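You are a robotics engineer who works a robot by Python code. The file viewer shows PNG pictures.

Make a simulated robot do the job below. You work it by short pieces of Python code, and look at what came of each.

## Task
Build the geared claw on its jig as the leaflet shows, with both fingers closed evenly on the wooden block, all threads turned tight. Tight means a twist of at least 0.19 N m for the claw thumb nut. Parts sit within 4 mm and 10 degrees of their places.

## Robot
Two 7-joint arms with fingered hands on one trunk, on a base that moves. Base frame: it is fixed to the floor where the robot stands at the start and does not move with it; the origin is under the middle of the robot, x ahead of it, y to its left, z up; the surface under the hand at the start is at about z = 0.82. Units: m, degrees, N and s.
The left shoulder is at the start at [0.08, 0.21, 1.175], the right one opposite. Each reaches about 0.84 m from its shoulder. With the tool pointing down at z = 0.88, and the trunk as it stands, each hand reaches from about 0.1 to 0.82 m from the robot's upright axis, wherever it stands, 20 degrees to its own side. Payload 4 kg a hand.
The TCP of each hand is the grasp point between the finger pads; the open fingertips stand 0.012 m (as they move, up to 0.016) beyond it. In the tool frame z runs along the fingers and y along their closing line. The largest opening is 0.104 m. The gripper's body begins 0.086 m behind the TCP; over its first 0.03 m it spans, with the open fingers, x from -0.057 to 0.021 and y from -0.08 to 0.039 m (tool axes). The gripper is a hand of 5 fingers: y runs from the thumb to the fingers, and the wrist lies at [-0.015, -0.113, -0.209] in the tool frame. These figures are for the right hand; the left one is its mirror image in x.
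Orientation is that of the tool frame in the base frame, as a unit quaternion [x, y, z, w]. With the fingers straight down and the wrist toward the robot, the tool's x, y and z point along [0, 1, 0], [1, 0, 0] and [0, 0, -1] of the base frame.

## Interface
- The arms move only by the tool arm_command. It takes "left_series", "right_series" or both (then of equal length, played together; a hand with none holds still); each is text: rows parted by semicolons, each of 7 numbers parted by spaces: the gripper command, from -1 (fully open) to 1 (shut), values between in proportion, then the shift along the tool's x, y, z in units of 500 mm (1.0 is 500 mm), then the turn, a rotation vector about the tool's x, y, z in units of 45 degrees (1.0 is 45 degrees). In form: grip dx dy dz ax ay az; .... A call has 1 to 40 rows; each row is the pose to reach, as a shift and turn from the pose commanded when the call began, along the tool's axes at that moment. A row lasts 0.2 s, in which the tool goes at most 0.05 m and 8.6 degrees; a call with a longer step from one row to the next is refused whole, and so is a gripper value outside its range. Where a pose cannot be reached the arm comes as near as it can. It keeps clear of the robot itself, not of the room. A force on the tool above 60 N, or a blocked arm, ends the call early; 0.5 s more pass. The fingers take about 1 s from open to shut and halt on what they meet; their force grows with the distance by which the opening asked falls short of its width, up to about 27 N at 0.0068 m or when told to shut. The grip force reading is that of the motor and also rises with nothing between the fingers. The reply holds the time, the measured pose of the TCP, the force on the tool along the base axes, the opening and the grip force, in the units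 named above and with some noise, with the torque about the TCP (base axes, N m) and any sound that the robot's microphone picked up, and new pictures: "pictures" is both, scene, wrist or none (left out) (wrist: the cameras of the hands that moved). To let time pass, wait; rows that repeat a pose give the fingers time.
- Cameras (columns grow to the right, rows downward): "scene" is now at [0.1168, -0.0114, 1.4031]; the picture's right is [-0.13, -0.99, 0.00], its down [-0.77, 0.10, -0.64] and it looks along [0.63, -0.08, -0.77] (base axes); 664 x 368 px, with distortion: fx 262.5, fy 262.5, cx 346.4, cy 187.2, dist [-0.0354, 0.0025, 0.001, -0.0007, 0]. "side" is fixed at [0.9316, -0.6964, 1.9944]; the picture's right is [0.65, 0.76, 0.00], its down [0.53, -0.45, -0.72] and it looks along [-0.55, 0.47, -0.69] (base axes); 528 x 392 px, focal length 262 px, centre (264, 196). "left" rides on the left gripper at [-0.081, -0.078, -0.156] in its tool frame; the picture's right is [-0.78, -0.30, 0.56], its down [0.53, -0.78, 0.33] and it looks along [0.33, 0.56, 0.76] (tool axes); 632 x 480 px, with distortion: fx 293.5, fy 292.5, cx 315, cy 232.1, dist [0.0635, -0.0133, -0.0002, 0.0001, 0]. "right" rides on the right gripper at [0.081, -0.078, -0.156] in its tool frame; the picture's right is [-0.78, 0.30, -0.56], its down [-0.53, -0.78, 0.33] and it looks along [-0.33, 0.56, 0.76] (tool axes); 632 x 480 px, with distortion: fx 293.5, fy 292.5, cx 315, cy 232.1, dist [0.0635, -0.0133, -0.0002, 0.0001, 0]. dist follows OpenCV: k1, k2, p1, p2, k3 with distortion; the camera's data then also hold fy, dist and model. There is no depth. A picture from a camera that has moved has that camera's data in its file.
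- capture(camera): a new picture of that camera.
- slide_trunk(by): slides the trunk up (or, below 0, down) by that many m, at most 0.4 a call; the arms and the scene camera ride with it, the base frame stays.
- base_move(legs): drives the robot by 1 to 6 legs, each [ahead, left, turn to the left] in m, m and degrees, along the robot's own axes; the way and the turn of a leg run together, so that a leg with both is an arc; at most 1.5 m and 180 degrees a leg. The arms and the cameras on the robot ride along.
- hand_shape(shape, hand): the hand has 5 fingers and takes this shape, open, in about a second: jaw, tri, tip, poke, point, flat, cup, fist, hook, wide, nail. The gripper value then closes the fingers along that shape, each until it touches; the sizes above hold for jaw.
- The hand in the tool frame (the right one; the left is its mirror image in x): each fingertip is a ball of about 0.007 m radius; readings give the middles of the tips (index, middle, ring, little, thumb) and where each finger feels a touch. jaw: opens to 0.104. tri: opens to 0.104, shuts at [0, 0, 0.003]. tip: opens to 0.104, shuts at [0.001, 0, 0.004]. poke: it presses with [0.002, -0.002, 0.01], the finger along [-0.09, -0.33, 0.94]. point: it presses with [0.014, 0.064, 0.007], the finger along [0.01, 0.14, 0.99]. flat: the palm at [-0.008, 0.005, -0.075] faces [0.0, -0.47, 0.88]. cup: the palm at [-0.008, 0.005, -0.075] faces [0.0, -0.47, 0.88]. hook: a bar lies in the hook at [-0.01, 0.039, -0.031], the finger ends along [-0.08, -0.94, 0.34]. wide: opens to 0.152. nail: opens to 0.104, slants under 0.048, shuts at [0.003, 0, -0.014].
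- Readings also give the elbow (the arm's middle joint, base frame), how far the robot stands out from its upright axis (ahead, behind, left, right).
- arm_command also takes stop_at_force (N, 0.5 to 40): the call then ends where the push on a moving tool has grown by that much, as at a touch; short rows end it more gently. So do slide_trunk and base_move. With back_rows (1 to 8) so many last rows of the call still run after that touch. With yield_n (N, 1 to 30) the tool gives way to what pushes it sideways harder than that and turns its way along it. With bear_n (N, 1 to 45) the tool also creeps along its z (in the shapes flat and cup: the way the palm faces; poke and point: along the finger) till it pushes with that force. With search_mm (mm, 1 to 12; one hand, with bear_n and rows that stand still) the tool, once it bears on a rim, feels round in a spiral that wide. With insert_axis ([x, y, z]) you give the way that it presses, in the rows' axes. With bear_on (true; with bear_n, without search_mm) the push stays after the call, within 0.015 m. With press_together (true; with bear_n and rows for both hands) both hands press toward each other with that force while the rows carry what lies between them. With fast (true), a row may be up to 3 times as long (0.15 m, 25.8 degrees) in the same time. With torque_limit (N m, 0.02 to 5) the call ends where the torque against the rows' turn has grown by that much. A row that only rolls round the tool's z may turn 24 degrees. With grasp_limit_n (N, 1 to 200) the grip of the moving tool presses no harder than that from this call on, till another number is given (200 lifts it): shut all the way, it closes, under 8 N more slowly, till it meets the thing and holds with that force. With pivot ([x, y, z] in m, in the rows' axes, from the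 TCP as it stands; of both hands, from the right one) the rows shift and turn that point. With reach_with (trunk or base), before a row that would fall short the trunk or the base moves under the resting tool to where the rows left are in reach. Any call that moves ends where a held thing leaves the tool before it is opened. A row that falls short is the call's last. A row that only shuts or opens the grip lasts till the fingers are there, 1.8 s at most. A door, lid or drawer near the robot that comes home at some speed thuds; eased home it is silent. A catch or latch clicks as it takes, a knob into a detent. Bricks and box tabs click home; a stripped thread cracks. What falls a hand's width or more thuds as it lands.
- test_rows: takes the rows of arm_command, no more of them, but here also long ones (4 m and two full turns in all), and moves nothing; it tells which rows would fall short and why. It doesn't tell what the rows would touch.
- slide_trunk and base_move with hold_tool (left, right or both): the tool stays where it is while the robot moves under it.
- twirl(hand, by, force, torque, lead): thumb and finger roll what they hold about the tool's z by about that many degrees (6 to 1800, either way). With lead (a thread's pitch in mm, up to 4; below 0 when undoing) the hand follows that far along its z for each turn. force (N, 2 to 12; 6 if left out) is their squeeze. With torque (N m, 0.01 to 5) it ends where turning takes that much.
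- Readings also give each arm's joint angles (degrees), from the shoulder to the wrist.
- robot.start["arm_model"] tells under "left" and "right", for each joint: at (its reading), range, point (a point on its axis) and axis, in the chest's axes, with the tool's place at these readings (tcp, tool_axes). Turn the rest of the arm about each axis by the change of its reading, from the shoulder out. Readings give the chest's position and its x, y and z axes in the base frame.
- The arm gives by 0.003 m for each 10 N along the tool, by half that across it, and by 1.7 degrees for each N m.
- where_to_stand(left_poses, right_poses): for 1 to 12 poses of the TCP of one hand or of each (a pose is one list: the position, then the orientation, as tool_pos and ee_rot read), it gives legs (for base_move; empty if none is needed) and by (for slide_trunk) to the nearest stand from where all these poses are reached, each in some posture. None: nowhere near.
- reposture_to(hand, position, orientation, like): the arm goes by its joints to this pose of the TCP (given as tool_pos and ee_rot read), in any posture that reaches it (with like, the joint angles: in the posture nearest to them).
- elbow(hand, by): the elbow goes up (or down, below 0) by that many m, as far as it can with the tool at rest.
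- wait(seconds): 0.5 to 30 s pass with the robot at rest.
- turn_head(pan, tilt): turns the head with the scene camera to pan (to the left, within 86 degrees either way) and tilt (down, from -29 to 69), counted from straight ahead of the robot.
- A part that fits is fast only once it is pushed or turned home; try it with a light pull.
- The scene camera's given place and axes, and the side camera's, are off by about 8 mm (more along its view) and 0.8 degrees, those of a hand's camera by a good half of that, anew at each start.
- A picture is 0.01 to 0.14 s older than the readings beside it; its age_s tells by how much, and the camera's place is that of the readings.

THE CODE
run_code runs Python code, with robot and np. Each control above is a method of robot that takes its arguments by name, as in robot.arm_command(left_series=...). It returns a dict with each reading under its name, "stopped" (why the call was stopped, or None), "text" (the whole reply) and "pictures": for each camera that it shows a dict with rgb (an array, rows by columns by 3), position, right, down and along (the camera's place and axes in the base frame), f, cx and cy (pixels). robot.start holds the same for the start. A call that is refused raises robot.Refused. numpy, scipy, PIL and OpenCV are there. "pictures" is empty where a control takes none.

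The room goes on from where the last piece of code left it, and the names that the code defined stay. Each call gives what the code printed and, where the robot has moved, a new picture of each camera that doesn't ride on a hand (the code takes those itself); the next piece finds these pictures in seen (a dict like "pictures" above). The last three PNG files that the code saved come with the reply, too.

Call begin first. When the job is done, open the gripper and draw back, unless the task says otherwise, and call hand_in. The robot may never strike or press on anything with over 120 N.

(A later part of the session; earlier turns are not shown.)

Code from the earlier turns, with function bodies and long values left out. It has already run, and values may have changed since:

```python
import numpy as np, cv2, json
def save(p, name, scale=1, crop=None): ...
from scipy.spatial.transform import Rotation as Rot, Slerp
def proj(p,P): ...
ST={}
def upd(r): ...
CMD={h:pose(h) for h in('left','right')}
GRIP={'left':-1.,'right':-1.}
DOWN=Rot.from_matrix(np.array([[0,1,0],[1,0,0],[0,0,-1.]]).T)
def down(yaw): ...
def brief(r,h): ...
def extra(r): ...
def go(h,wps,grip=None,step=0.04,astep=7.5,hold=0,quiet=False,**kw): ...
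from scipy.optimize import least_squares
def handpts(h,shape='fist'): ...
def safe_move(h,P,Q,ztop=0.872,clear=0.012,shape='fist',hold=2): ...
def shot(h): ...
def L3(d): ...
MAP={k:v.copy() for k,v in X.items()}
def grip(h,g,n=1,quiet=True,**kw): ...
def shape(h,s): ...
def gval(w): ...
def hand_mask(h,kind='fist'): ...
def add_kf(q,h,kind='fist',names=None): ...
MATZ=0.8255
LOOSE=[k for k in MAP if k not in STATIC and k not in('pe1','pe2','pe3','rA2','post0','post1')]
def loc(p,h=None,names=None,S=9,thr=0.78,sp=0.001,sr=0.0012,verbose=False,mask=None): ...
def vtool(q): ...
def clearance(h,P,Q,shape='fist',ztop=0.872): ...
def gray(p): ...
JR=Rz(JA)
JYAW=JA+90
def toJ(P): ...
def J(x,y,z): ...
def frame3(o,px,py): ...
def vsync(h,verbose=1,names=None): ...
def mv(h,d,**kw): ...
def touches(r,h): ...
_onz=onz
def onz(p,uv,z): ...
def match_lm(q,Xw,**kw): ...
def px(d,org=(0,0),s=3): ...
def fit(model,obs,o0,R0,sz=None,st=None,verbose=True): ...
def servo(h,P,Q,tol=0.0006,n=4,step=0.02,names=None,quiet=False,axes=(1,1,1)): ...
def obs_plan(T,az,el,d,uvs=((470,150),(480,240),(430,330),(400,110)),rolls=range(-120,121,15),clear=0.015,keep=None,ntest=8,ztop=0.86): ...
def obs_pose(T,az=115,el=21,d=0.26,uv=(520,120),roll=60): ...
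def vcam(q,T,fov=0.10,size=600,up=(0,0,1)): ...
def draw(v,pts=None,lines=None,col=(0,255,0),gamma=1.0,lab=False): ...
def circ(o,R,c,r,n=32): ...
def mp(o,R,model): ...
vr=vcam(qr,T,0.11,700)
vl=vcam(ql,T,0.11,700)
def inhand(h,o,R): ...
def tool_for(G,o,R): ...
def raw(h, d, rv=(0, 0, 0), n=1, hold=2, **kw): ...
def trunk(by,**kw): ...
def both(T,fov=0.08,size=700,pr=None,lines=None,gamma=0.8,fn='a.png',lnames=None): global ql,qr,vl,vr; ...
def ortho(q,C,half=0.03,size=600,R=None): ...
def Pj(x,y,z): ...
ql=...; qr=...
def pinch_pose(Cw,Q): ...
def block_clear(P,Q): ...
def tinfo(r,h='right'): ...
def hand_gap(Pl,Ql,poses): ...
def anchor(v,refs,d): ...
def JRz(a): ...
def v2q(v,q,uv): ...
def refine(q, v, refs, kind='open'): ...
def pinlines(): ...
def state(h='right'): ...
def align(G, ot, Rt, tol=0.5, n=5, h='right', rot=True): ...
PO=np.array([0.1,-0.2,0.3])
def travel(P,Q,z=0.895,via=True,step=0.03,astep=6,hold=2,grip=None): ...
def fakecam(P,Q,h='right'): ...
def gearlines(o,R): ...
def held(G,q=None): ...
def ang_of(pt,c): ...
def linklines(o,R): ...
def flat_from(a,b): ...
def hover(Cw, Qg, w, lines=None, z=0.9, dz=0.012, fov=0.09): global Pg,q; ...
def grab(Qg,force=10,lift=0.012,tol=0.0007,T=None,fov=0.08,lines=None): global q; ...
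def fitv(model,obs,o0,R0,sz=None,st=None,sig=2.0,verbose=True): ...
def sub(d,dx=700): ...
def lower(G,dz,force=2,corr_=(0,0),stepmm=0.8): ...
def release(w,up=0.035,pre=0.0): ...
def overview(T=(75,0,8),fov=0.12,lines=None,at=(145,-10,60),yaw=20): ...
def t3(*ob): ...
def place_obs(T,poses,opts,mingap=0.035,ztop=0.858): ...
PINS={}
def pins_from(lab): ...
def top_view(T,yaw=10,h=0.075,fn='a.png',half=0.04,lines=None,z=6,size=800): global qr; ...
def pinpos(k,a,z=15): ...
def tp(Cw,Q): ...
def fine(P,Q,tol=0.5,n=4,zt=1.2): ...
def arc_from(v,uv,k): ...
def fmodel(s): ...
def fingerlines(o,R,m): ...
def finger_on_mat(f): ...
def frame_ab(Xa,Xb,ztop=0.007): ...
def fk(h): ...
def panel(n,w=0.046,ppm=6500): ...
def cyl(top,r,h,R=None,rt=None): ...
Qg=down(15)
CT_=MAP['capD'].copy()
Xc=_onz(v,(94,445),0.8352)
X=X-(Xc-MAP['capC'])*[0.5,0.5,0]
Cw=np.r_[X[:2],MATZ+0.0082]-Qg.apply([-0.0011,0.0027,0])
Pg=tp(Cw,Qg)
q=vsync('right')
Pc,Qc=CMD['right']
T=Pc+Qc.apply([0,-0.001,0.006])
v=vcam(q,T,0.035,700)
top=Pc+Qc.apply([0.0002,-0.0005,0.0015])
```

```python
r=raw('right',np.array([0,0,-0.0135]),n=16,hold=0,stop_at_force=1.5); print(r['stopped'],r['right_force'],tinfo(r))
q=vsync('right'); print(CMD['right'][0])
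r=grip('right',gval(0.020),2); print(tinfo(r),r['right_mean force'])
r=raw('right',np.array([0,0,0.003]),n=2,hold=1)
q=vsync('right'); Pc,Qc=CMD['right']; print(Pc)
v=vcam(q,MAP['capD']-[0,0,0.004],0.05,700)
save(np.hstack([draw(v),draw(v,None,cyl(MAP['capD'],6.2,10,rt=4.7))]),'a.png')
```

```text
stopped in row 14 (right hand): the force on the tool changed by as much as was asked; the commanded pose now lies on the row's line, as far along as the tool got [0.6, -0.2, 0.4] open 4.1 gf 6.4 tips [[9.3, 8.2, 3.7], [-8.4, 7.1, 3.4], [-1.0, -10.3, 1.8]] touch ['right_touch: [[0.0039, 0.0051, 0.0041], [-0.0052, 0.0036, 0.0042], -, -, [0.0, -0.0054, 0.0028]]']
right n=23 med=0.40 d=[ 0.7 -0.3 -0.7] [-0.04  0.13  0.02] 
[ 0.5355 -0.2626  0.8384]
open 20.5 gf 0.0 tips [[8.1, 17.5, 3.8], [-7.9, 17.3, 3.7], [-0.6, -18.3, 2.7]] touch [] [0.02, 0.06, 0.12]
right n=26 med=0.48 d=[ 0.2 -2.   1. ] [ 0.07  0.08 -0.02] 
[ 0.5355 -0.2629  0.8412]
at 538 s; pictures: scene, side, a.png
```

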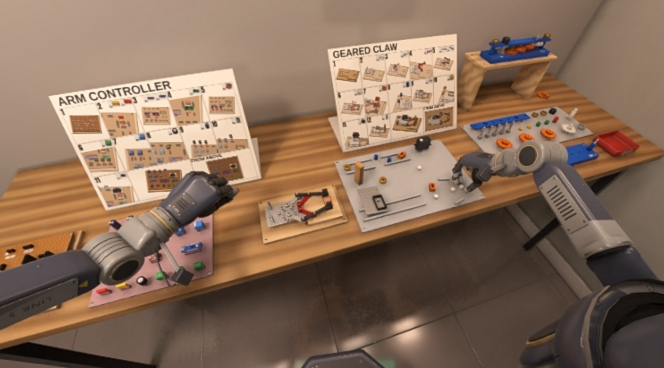

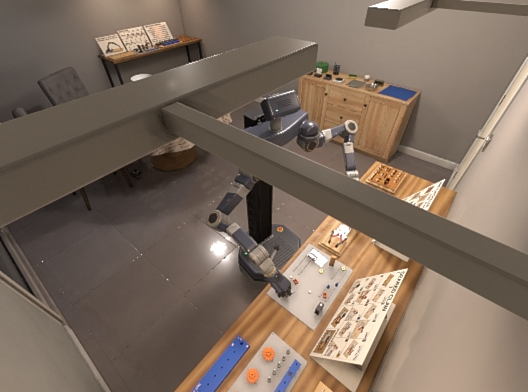

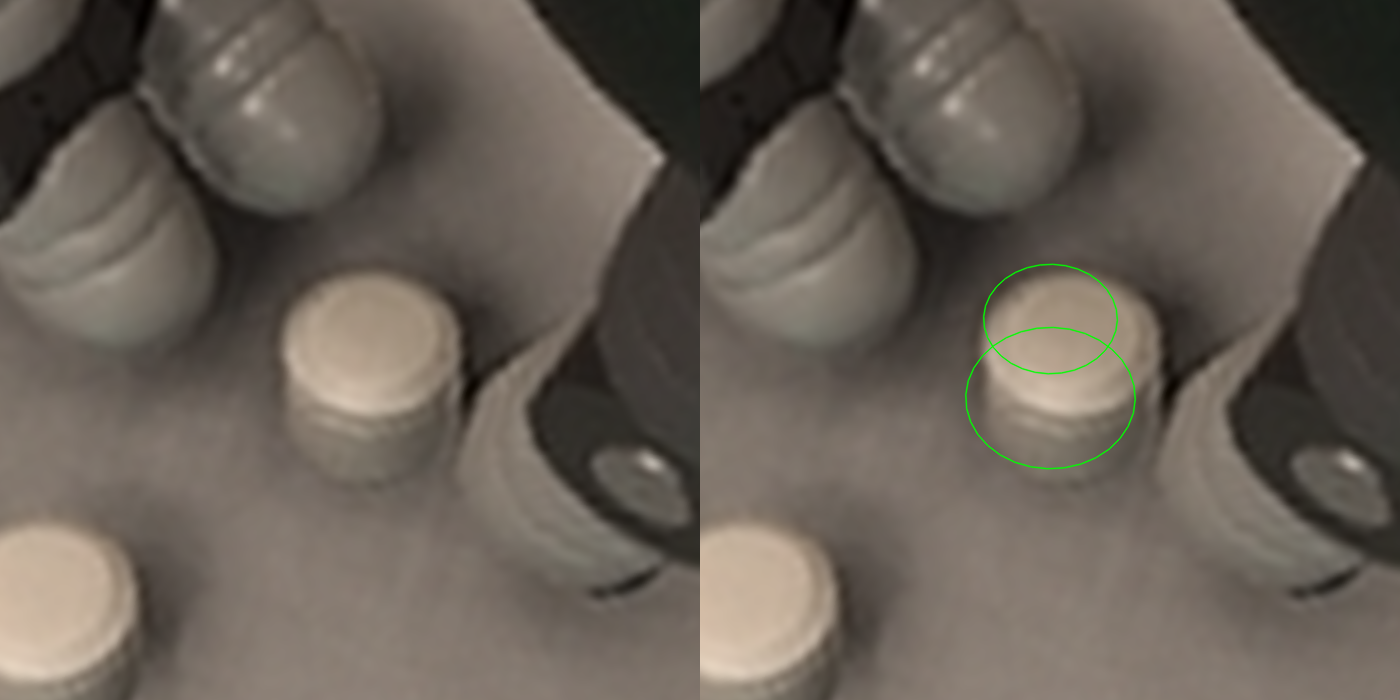

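```python
X=_onz(v,(372,333),0.8352); print(X); MAP['capD']=X
def Rx(a): return Rot.from_rotvec([np.radians(a),0,0])
def Ry(a): return Rot.from_rotvec([0,np.radians(a),0])
CAPC=np.array([0.0003,-0.0008,0.0033])   # where a 12 mm round part sits in the tri grip
def pick_low(X,Qg,force=7,lift=0.012,c=CAPC,zc=0.0075,touch=1.5):
    global q
    Pl=np.r_[X[:2],MATZ+zc]-Qg.apply(c)
    q=servo('right',Pl+[0,0,0.004],Qg,tol=0.0007,n=3,axes=(1,1,0.5))
    r=raw('right',np.array([0,0,-0.007]),n=14,hold=0,stop_at_force=touch)
    q=vsync('right',verbose=0); print('stop' if r['stopped'] else 'free',np.round((CMD['right'][0]-Pl)*1000,1),r['right_force'],tinfo(r))
    r=grip('right',1,3,grasp_limit_n=force); print(tinfo(r),r['right_mean force'])
    q=loc(shot('right')); i1=draw(vcam(q,np.r_[X[:2],MATZ+0.005],0.04,600))
    r=raw('right',np.array([0,0,lift]),n=6); print(tinfo(r),r['right_mean force'])
    q=vsync('right',verbose=0); i2=draw(vcam(q,np.r_[X[:2],MATZ+0.005+lift],0.04,600))
    save(np.hstack([i1,i2]),'a.png')
Qg=down(15)*Rx(-3)
pick_low(X,Qg)
```

```text
[ 0.5354 -0.2639  0.8352]
  servo [ 0.2 -0.1  0.1] [-0.35 -0.16  0.29] n=28 med=0.31 d=[ 0.9 -0.6 -0.2] [-0.03  0.07  0.02]
stop [-0.  -1.2  2.7] [-0.1, 0.3, 0.5] open 20.4 gf 0.1 tips [[8.1, 17.5, 3.8], [-7.9, 17.3, 3.7], [-0.6, -18.3, 2.7]] touch []
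open 6.3 gf 4.5 tips [[8.4, 9.2, 4.2], [-9.1, 6.1, 3.0], [-0.8, -11.6, 1.8]] touch ['right_touch: [[0.0053, 0.0046, 0.0052], [-0.0038, 0.0031, 0.0045], -, -, [0.0007, -0.0046, 0.0048]]'] [-0.05, -0.04, 0.4]
Traceback (most recent call last):
  File "code124", line 18, in <module>
    pick_low(X,Qg)
    ~~~~~~~~^^^^^^
  File "code124", line 14, in pick_low
    r=raw('right',np.array([0,0,lift]),n=6); print(tinfo(r),r['right_mean force'])
                                                            ~^^^^^^^^^^^^^^^^^^^^
KeyError: 'right_mean force'
at 544 s; pictures: scene, side
```

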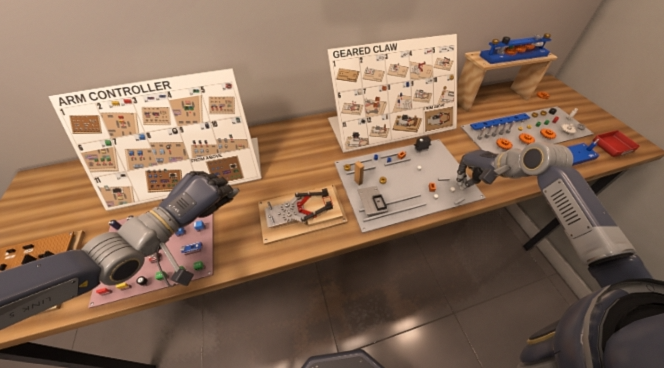

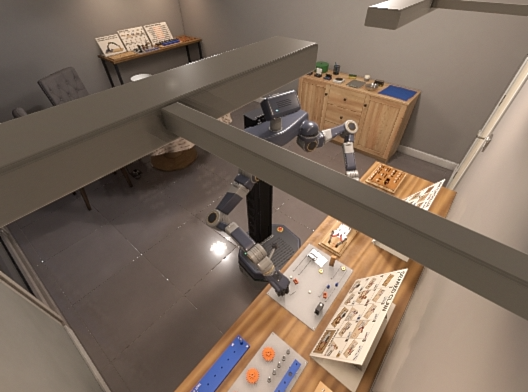

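```python
print(ST['text'][:1500])
q=vsync('right'); Pc,Qc=CMD['right']; print(Pc)
v=vcam(q,MAP['capD']-[0,0,0.004],0.06,700)
save(np.hstack([draw(v),draw(v,None,cyl(MAP['capD'],6.2,10,rt=4.7))]),'a.png')
```

```text
clock: 543.6
left_tool_pos: [0.5186, 0.3451, 0.9408]
left_ee_rot: [0.854, 0.262, 0.366, 0.26]
left_force: [0.3, 0.6, -0.1]
left_ft_torque: [-0.02, -0.01, -0.03]
left_opening: 0.0
left_grasp_force: 0.0
left_shape: fist
left_fingertips: [[-0.0052, -0.0053, -0.0581], [0.0101, -0.0076, -0.0586], [0.0247, -0.009, -0.0637], [0.0375, -0.0105, -0.0666], [-0.0191, 0.0178, -0.0192]]
left_joint angles: [74.1, 86.9, -128.1, 103.4, -113.8, -30.9, 158.5]
left_elbow: [0.1487, 0.6487, 1.1759]
right_tool_pos: [0.5345, -0.2628, 0.8495]
right_ee_rot: [0.606, 0.795, 0.019, 0.019]
right_force: [-0.6, 0.1, 0.7]
right_ft_torque: [-0.01, -0.02, 0.0]
right_opening: 0.0
right_grasp_force: 3.5
right_shape: tri
right_fingertips: [[0.0085, 0.0043, 0.0039], [-0.0093, 0.0041, 0.0042], [-0.0245, -0.0074, -0.0552], [-0.0357, -0.0084, -0.0621], [-0.0004, -0.0074, 0.0036]]
right_joint angles: [76.8, 58.0, -77.5, 80.0, 69.0, -56.8, -20.7]
right_elbow: [0.1168, -0.3135, 1.0161]
right joints allow a turn about the tool's z of: [200.0, -100.0]
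trunk travel left (down, up): [-0.553, 0.287]
robot x, y, heading: [0.0006, 0.1465, -0.4]
stands out: [0.582, 0.27, 0.569, 0.523]
chest position: [0.0025, 0.1441, 1.178]
chest axes: [[1.0, 0.0013, -0.0021], [-0.0013, 1.0, 0.0002], [0.0021, -0.0002, 1.0]]
head pan, tilt: [-7.5, 50.4]
stopped in row 7 (right hand): the held thing left the tool; the commanded pose is now the measured one
right n=26 med=0.24 d=[ 0.  -0.1  1.1] [-0.01  0.04 -0.07] 
[ 0.5357 -0.2633  0.849 ]
at 544 s; pictures: a.png
```

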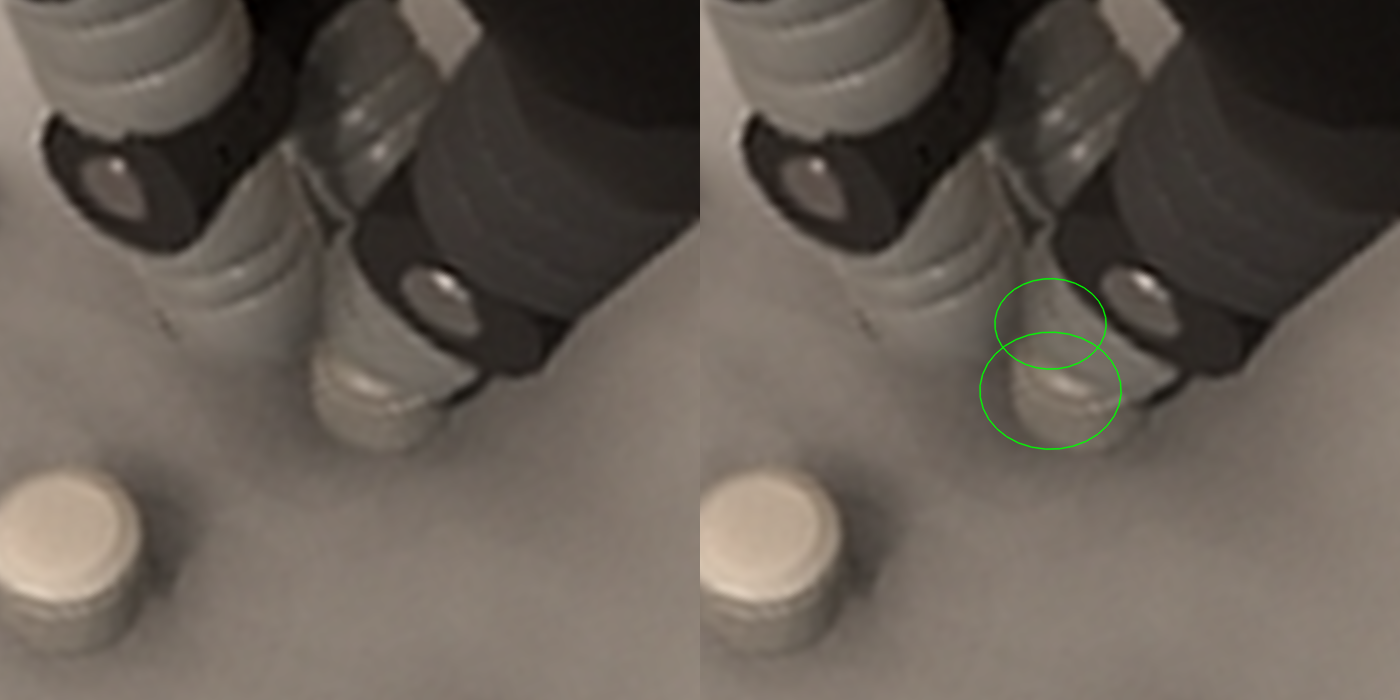

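```python
go('right',[(CMD['right'][0]+[0,0,0.035],down(15))],hold=1,quiet=True,step=0.01)
r=shape('right','nail'); print(tinfo(r))
ims=[]
for w in (0.04,0.022,0.016,0.012,0.006):
    r=grip('right',gval(w),2); print(w,tinfo(r))
    if w in(0.022,0.012):
        q=vsync('right',verbose=0); Pc,Qc=CMD['right']; ims.append(draw(vcam(q,Pc+Qc.apply([0,0,-0.008]),0.07,600)))
save(np.hstack(ims),'a.png')
```

```text
open 97.0 gf 0.0 tips [[1.9, 57.4, 3.5], [-9.8, -5.0, -45.6], [-0.1, -57.2, 2.2]] touch []
0.04 open 39.8 gf 0.0 tips [[1.5, 26.9, -13.0], [-9.7, -5.1, -46.5], [1.1, -27.0, -14.8]] touch []
0.022 open 22.1 gf 0.1 tips [[2.7, 16.8, -14.0], [-8.5, -4.3, -48.1], [2.2, -19.0, -16.1]] touch []
0.016 open 15.8 gf 0.0 tips [[3.6, 15.5, -13.0], [-9.0, -4.3, -46.6], [2.1, -16.0, -14.8]] touch []
0.012 open 12.0 gf 0.0 tips [[2.6, 13.2, -13.3], [-9.5, -4.2, -48.3], [3.4, -14.1, -14.7]] touch []
0.006 open 6.3 gf 0.0 tips [[4.0, 10.2, -14.0], [-8.4, -3.5, -46.9], [2.4, -11.4, -14.7]] touch []
at 554 s; pictures: scene, side, a.png
```

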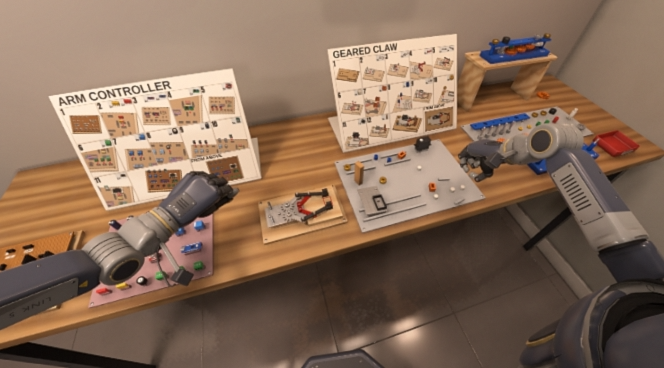

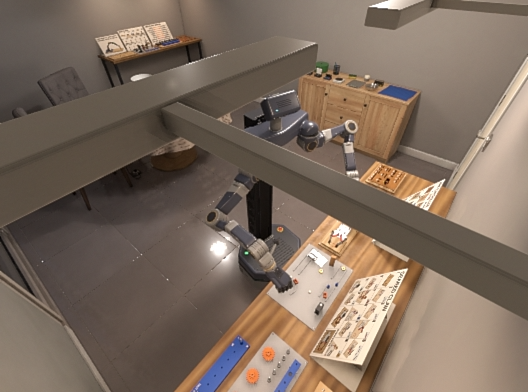

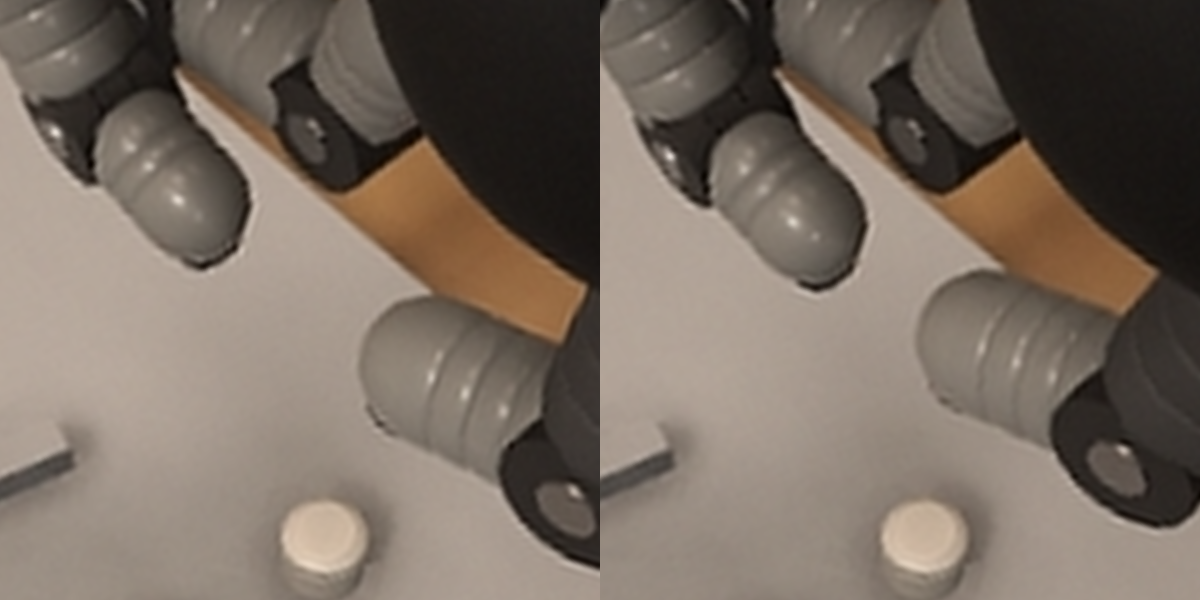

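```python
v=vcam(q,Pc+Qc.apply([0,0,-0.008]),0.07,600); X=_onz(v,(325,533),0.8352); print(X); MAP['capD']=X
NC=np.array([0.0029,-0.0006,-0.0142])
r=grip('right',gval(0.022),2)
Qg=down(15)
Pl=np.r_[X[:2],MATZ+0.009]-Qg.apply(NC); print(Pl)
q=servo('right',Pl+[0,0,0.014],Qg,tol=0.0007,n=3,axes=(1,1,0.5))
q=servo('right',Pl+[0,0,0.004],Qg,tol=0.0007,n=3,axes=(1,1,0.5),step=0.004)
i1=draw(vcam(q,X-[0,0,0.003],0.05,600),None,cyl(X,6.2,9.7,rt=4.7))
r=upd(robot.arm_command(right_series='; '.join(['%.5f 0 0 0 0 0 0'%GRIP['right']]*6),bear_n=3)); print(brief(r,'right'),tinfo(r),extra(r),r.get('right_mean force'))
q=vsync('right'); print((CMD['right'][0]-Pl)*1000)
i2=draw(vcam(q,X-[0,0,0.003],0.05,600),None,cyl(X,6.2,9.7,rt=4.7)); save(np.hstack([i1,i2]),'a.png')
```

```text
[ 0.5331 -0.266   0.8352]
[ 0.5345 -0.2686  0.8203]
  servo [ 0.2 -0.5 -0.5] [-0.26  0.38 -0.24] n=21 med=0.39 d=[-0.3 -1.1 -0.2] [-0.01  0.13 -0.03]
  servo [ 0.2 -0.4  1.7] [0.07 0.08 0.06] n=22 med=0.42 d=[ 0.7 -0.3  0.6] [0.02 0.04 0.04]
  servo [ 0.3  0.6 -0.2] [0.06 0.06 0.08] n=21 med=0.37 d=[0.2 0.3 0. ] [0.03 0.06 0.02]
t=558.7 stop=None pos=[ 0.536  -0.2673  0.8186] F=[-0.3, -0.6, 2.1] T=[0.0, -0.01, -0.03] open=0.0225 gf=0.1 open 22.5 gf 0.1 tips [[2.5, 17.9, -13.7], [-9.4, -4.5, -46.9], [3.6, -18.3, -14.3]] touch ['right_touch: [[0.0059, 0.0144, -0.0068], -, -, -, -]'] ["right joints allow a turn about the tool's z of: [180.0, -80.0]"] [0.26, -0.05, 0.44]
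right n=23 med=0.48 d=[ 0.3 -0.5  1.1] [ 0.03 -0.05 -0.01] 
[ 0.4354  0.719  -1.9418]
at 559 s; pictures: scene, side, a.png
```

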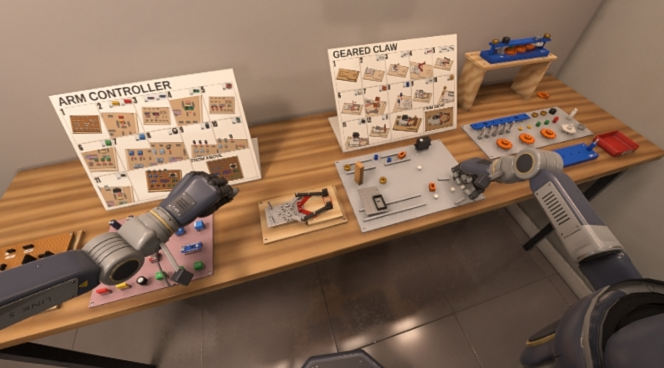

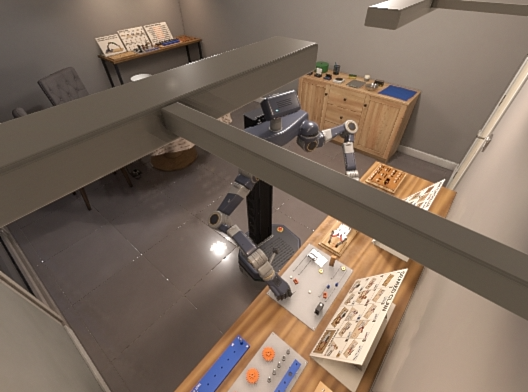

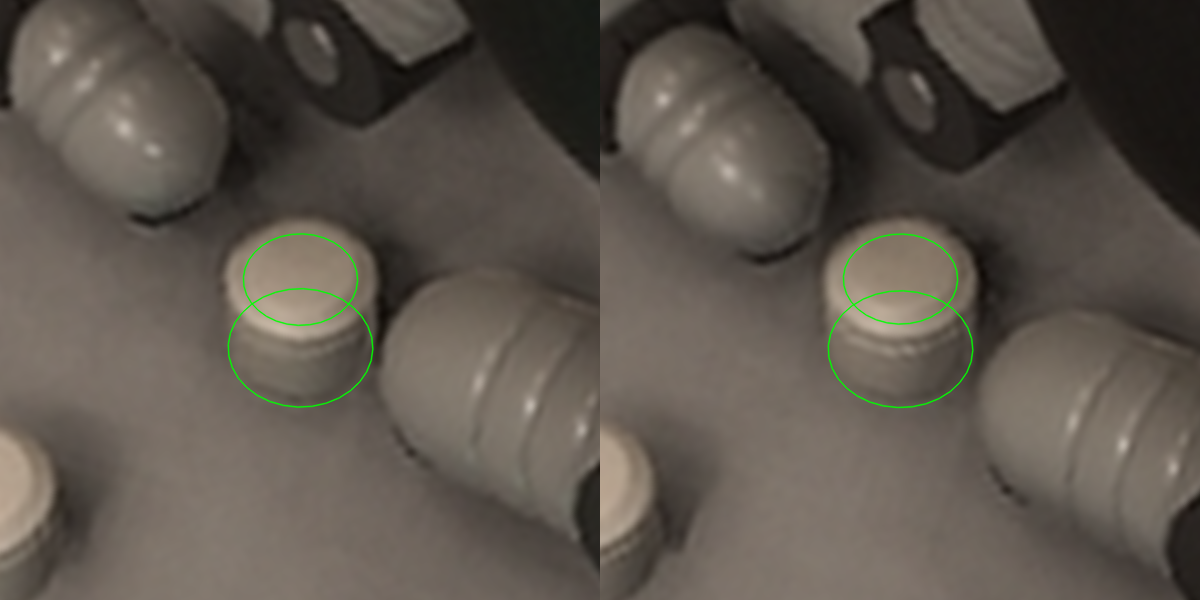

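```python
r=upd(robot.arm_command(right_series='; '.join(['1 0 0 0 0 0 0']*4),bear_n=2,grasp_limit_n=5)); GRIP['right']=1
print(brief(r,'right'),tinfo(r),extra(r),r.get('right_mean force'))
q=vsync('right'); print((CMD['right'][0]-Pl)*1000)
i1=draw(vcam(q,X-[0,0,0.003],0.04,600))
r=raw('right',np.array([0,0,0.012]),n=3); print(tinfo(r),r['stopped'])
q=vsync('right'); i2=draw(vcam(q,X+[0,0,0.009],0.04,600)); save(np.hstack([i1,i2]),'a.png')
```

```text
t=560.0 stop=None pos=[ 0.5359 -0.2674  0.8184] F=[-0.5, -0.5, 0.4] T=[0.0, 0.01, 0.03] open=0.0099 gf=5.2 open 9.9 gf 5.2 tips [[4.2, 9.9, -14.7], [-8.6, -3.2, -50.0], [2.8, -13.8, -16.9]] touch ['right_touch: [[0.0029, 0.0076, -0.013], -, -, -, [0.0027, -0.0066, -0.0158]]'] ["right joints allow a turn about the tool's z of: [180.0, -80.0]"] [0.8, 0.25, 2.3]
right n=22 med=0.39 d=[ 0.3 -0.3  1.3] [ 0.04 -0.02  0.  ] 
[ 0.1794  0.8495 -2.025 ]
open 7.4 gf 5.1 tips [[4.4, 10.5, -14.0], [-8.3, -1.9, -56.9], [1.0, -12.6, -15.9]] touch ['right_touch: [[0.0025, 0.0049, -0.0138], -, -, -, [0.0027, -0.0069, -0.0143]]'] None
right n=24 med=0.42 d=[ 0.2 -0.4  0.3] [0.01 0.18 0.08]
at 561 s; pictures: scene, side, a.png
```

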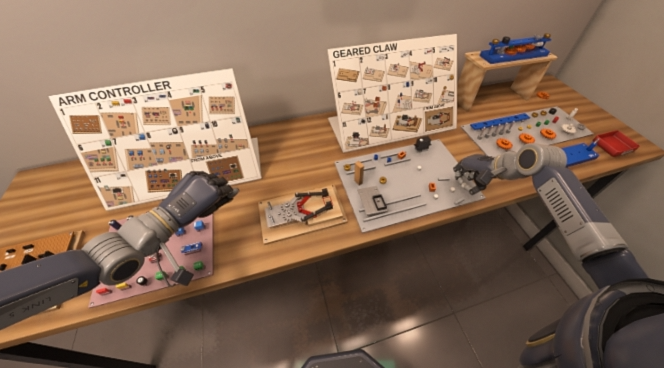

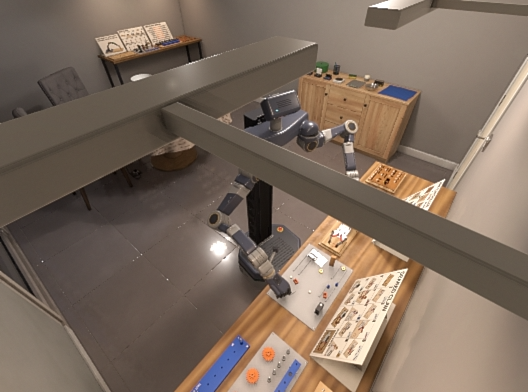

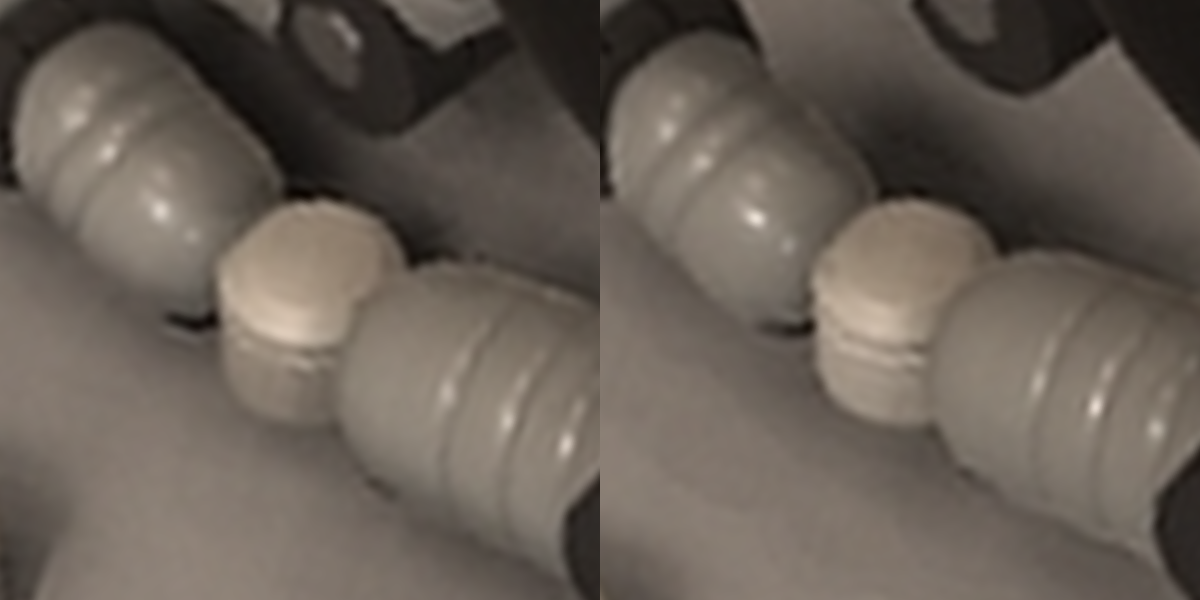

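```python
Gc0=(np.array([0.0027,-0.001,-0.0072]),DOWN.inv())   # bottom centre of the cap in the tool frame
Q=down(JYAW+13); P=Pj(108.8,-31.6,30)-Q.apply(Gc0[0])
r=travel(P,Q,z=0.885); print(tinfo(r))
both(Pj(106,-33,26),0.05); CMD['right']=vtool(qr)
```

```text
open 7.2 gf 5.0 tips [[3.1, 11.0, -14.3], [-8.3, -1.9, -56.9], [3.6, -12.9, -15.1]] touch ['right_touch: [[0.0023, 0.0055, -0.0131], -, -, -, [0.0029, -0.0073, -0.015]]']
right n=9 med=0.23 d=[-0.1 -0.  -0.1] [ 0.04 -0.01 -0.02] 
left n=11 med=0.18 d=[ 1.2  0.  -0.1] [-0.    0.01 -0.05] 
tool J [112.9 -30.6  19.9]
at 566 s; pictures: scene, side, a.png
```

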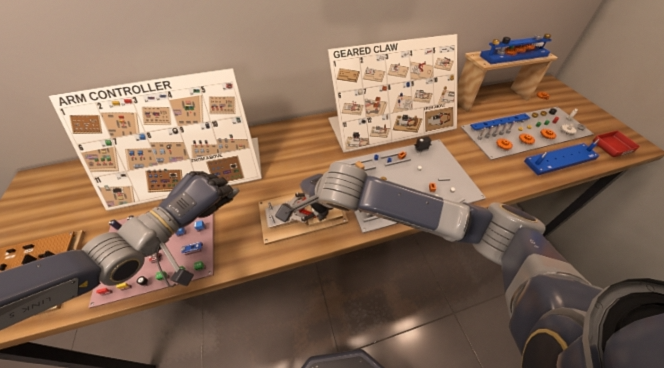

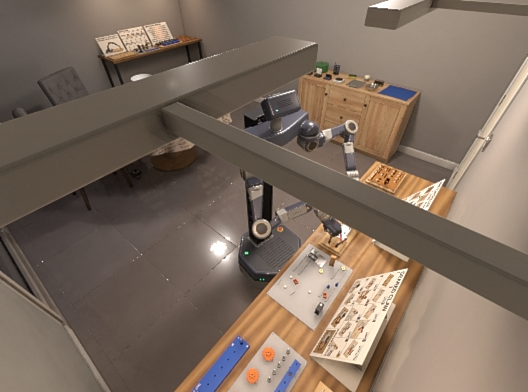

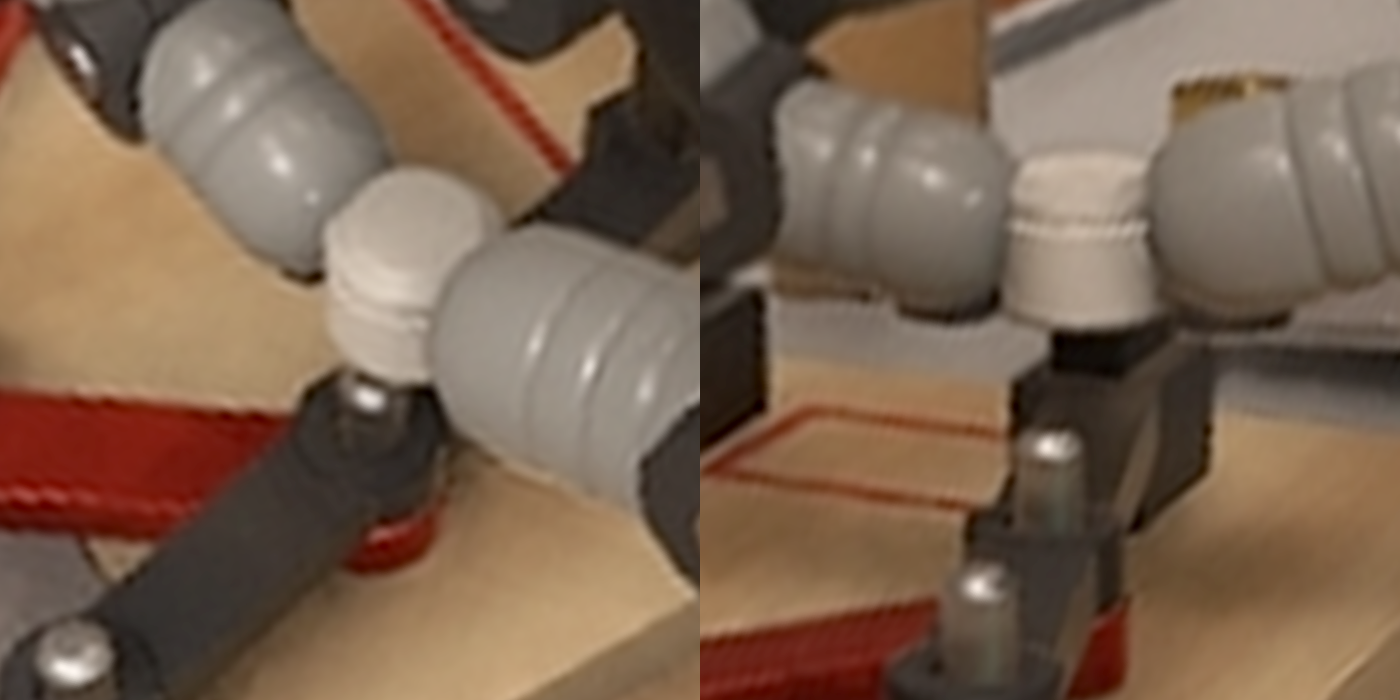

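```python
def stretch(im,lo=1,hi=99.7):
    a,b=np.percentile(im,[lo,hi]); return np.clip((im.astype(float)-a)/(b-a)*255,0,255).astype(np.uint8)
def zoom2(T,fov=0.03,lines=None,fn='a.png',pr=None):
    global vr,vl
    vr=vcam(qr,T,fov,700); vl=vcam(ql,T,fov,700)
    for v in(vr,vl): v['rgb']=stretch(v['rgb'])
    save(np.hstack([draw(vr,pr,lines),draw(vl,pr,lines)]),fn)
zoom2(Pj(110,-32,27),0.03)
```

```text
at 566 s; pictures: a.png
```

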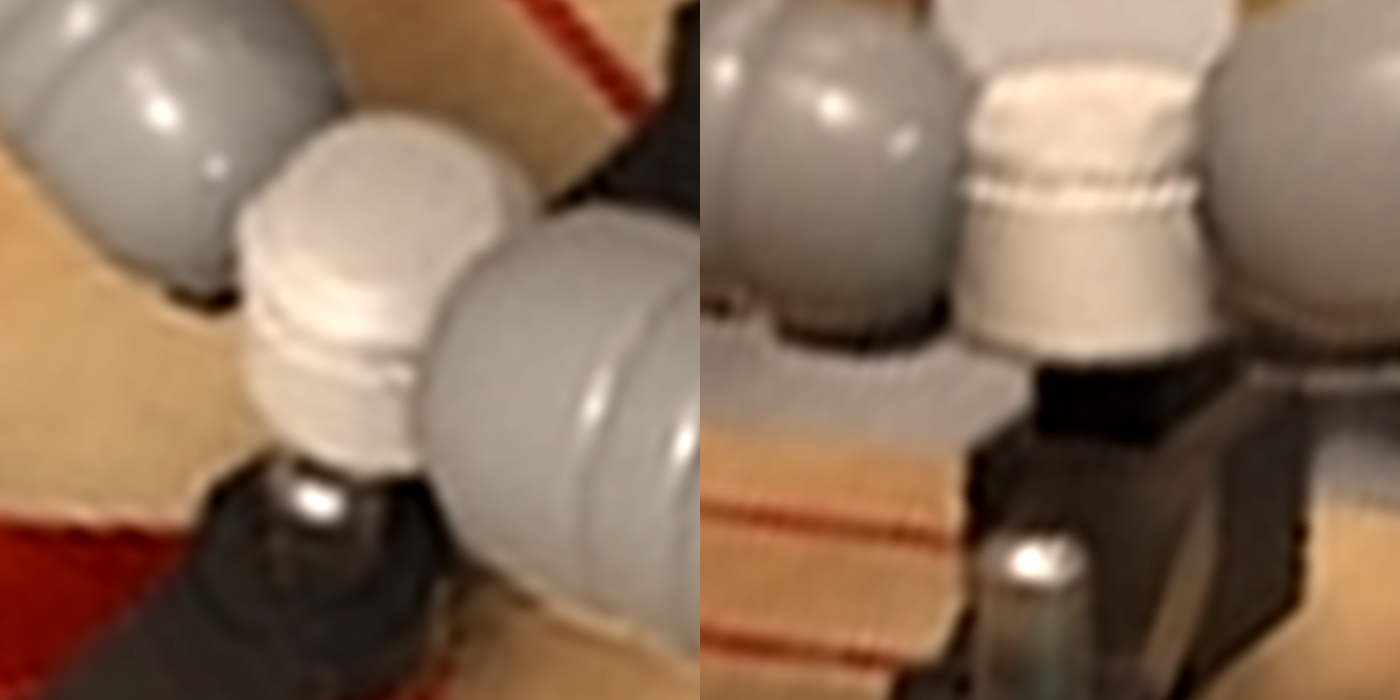

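```python
def fitcirc(obs,o0,R0=None,st=30,free=None,verbose=True):
    # obs: [(view,(r,h),[uv,...])]; o: centre of the bottom face
    R0=R0 or JR
    def f(x):
        R=Rot.from_rotvec([x[3],x[4],0])*R0; e=[]
        for v,(r_,h_),pts in obs:
            C=proj(v,circ(o0+x[:3],R,(0,0,h_),r_,n=90)); A,B=C[:-1],C[1:]
            for u in pts:
                u=np.array(u,float); t=np.clip(((u-A)*(B-A)).sum(1)/((B-A)**2).sum(1),0,1); D=u-(A+t[:,None]*(B-A)); i=np.argmin((D**2).sum(1))
                n=np.array([A[i,1]-B[i,1],B[i,0]-A[i,0]]); e.append(np.sign(D[i]@n)*np.linalg.norm(D[i])/4)
        return np.r_[e,x[:3]/0.02,x[3:]/np.radians(st)]
    s=least_squares(f,np.zeros(5),loss='soft_l1',f_scale=1.5,x_scale=[1e-3]*3+[0.1]*2,diff_step=None)
    o=o0+s.x[:3]; R=Rot.from_rotvec([s.x[3],s.x[4],0])*R0
    if verbose:
        sd=np.sqrt(np.diag(np.linalg.inv(s.jac.T@s.jac))); ax=JR.inv().apply(R.apply([0,0,1]))
        print('P',np.round(toJ(o)-PO,1),'axis lean X,Y',np.round(np.degrees(ax[:2]),1),'sd',np.round(sd[:3]*1000,1),np.round(np.degrees(sd[3:]),1),'res',np.round(s.fun[:-5]*4).astype(int).tolist())
    return o,R
CTOP,CSH,CGR,CBOT=(4.7,10.2),(6,8.7),(6,6.7),(6,0)
def caplines(o,R): return [circ(o,R,(0,0,h_),r_) for r_,h_ in (CTOP,CSH,CBOT)]
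o0=held(Gc0)[0]
o,R=fitcirc([(vr,CTOP,[(290,215),(320,145),(400,115),(470,150),(503,205),(440,280),(375,287),(320,265)]),(vr,CGR,[(265,325),(320,358),(400,372)]),(vr,CBOT,[(255,400),(300,450),(370,475),(415,472)]),(vr,CSH,[(240,240),(530,200)]),
 (vl,CTOP,[(300,78),(385,62),(470,76)]),(vl,CGR,[(270,182),(380,195),(490,188)]),(vl,CBOT,[(255,325),(300,352),(385,362),(470,353),(515,325)])],o0)
pins_from({'lB':((322,488),(1033,552))})
zoom2(Pj(110,-32,27),0.03,caplines(o,R)+[circ(PINS['lB'],JR,(0,0,-1),2.25)])
```

```text
P [110.3 -34.   28.2] axis lean X,Y [3.4 1.3] sd [0.1 0.1 0.1] [0.9 0.7] res [-13, -10, 3, -6, -3, -4, -2, -5, 5, 1, 1, -5, -1, 3, 2, 4, 1, 3, 10, 2, -2, -3, -3, -1, 4, 7, 2, -12]
lB (array([108.3, -32.1,  18.4]), -38.5, 38.7) 3.7
A spacing 30.41
B spacing 31.28
at 566 s; pictures: a.png
```

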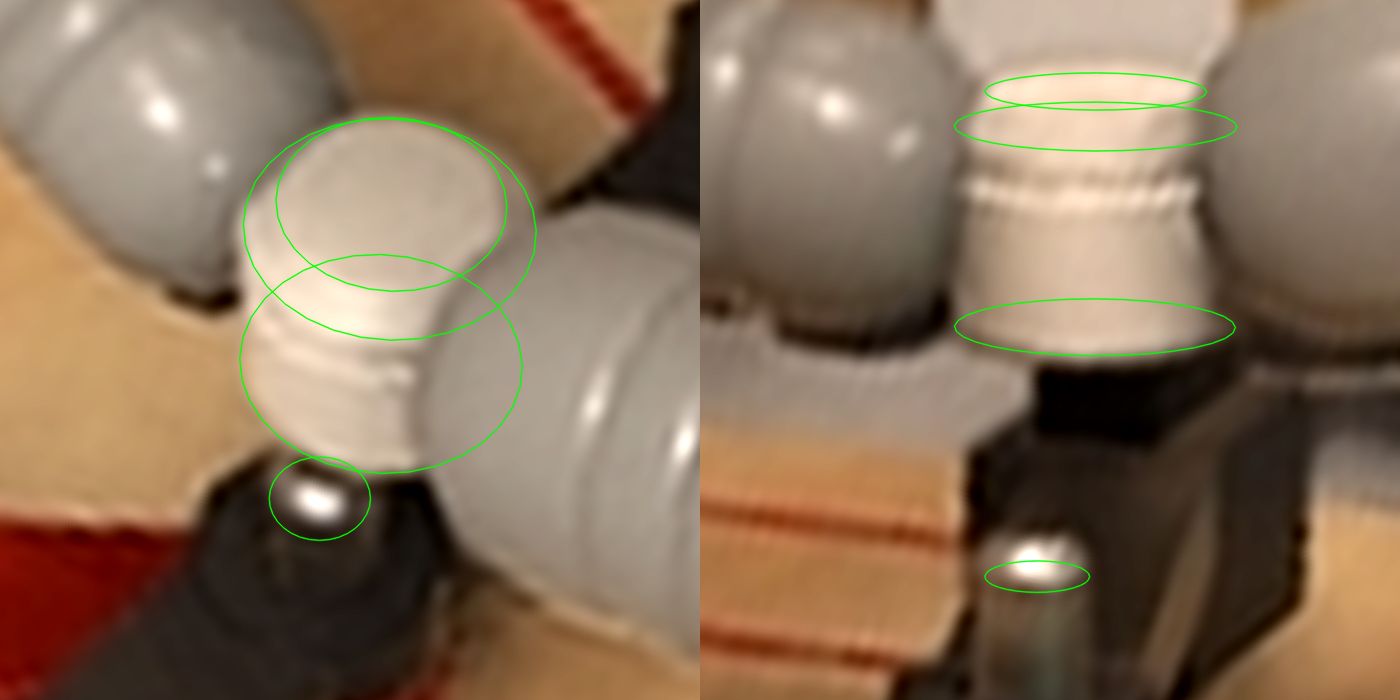

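```python
def upright(R):
    a=R.apply([0,0,1]); c=np.cross(a,[0,0,1]); n=np.linalg.norm(c)
    return (Rot.from_rotvec(c/n*np.arcsin(n)) if n>1e-9 else Rot.identity())*R
o=o+JR.apply([0.00005,0.0002,0])
G=inhand('right',o,R); print(G[0])
ot=PINS['lB'].copy(); ot[2]=Pj(0,0,21)[2]
q,e=align(G,ot,upright(R),tol=0.4,n=6)
both(Pj(108,-32,22),0.03); zoom2(Pj(108.3,-32,21),0.03,caplines(*held(G))); print(tinfo(ST))
```

```text
[ 0.0032 -0.0027 -0.0086]
  align [ 2.  -1.6  7.2] [-1.3  3.4 -0. ] 9
  align [-2.3 -0.3  1.3] [ 0.   0.1 -0. ] 8
  align [ 0.9 -0.3  0.5] [-0.   0.1  0.1] 8
  align [-0.1  0.5 -0.7] [ 0.   0.1 -0.1] 7
  align [ 0.1  1.1 -0.5] [ 0.   0.2 -0. ] 8
  align [ 0.2  1.  -0. ] [0.1 0.2 0. ] 8
  align [ 0.2  1.  -0.1] [0.1 0.1 0. ] 8
right n=8 med=0.44 d=[0.4 1.3 0.5] [ 0.06 -0.1  -0.03] 
left n=9 med=0.12 d=[ 1.1 -0.1 -0.2] [-0.01  0.   -0.02] 
tool J [111.6 -27.8  12.8]
open 7.2 gf 4.9 tips [[3.1, 11.0, -14.3], [-8.3, -1.9, -56.9], [3.6, -12.9, -15.1]] touch ['right_touch: [[0.0033, 0.0054, -0.013], -, -, -, [0.0035, -0.0069, -0.0144]]']
at 571 s; pictures: scene, side, a.png
```

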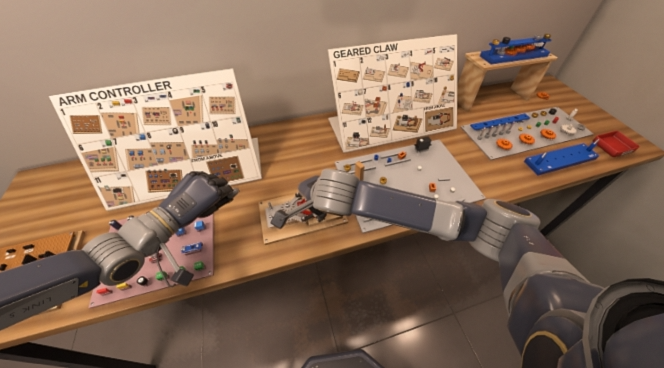

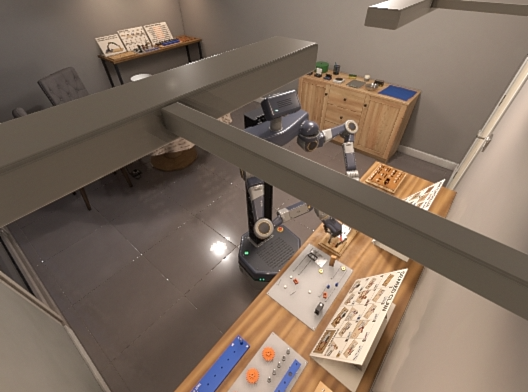

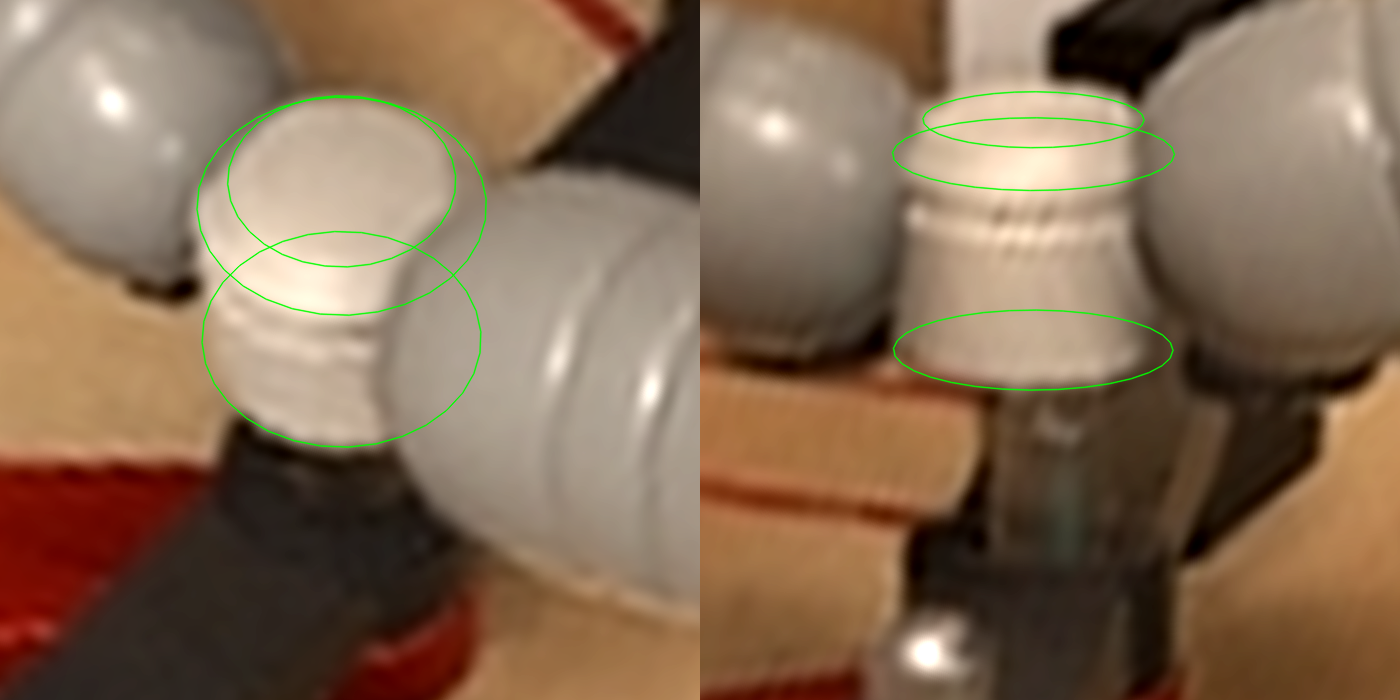

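```python
q,e=align(G,ot,upright(R),tol=0.45,n=5,rot=False)
if np.hypot(*e[:2])<0.65:
    r,t=lower(G,10,force=3,stepmm=0.5)
both(Pj(108,-32,18),0.03); zoom2(Pj(108.3,-32,18),0.035,caplines(*held(G))); print(tinfo(ST))
```

```text
align [ 0.2  1.  -0.1] [0.  0.1 0. ] 8
  align [-0.4 -1.1  0.9] [-0.   0.1  0. ] 7
  align [-0.4 -1.   0.8] [-0.   0.1  0. ] 7
  align [ 0.8 -0.8  0.1] [0.  0.1 0. ] 7
  align [ 0.1 -0.6 -0.1] [-0.1  0.   0. ] 7
  align [0.5 0.1 0.3] [-0.1  0.1  0. ] 7
free F(jig) [ 0.6 -0.9  0.8] part at [107.4 -32.   11.9] open 7.2 gf 5.0 tips [[3.1, 11.0, -14.3], [-8.3, -1.9, -56.9], [1.7, -12.7, -15.1]] touch ['right_touch: [[0.0017, 0.0046, -0.013], -, -, -, [0.0026, -0.007, -0.0153]]'] []
right n=8 med=0.32 d=[ 0.5  0.5 -0.8] [-0.01 -0.05  0.07] 
left n=11 med=0.11 d=[ 1.1 -0.  -0. ] [-0.01  0.01 -0.04] 
tool J [110.5 -28.7   3.8]
open 7.2 gf 5.0 tips [[3.1, 11.0, -14.3], [-8.3, -1.9, -56.9], [1.7, -12.7, -15.1]] touch ['right_touch: [[0.0017, 0.0046, -0.013], -, -, -, [0.0026, -0.007, -0.0153]]']
at 579 s; pictures: scene, side, a.png
```

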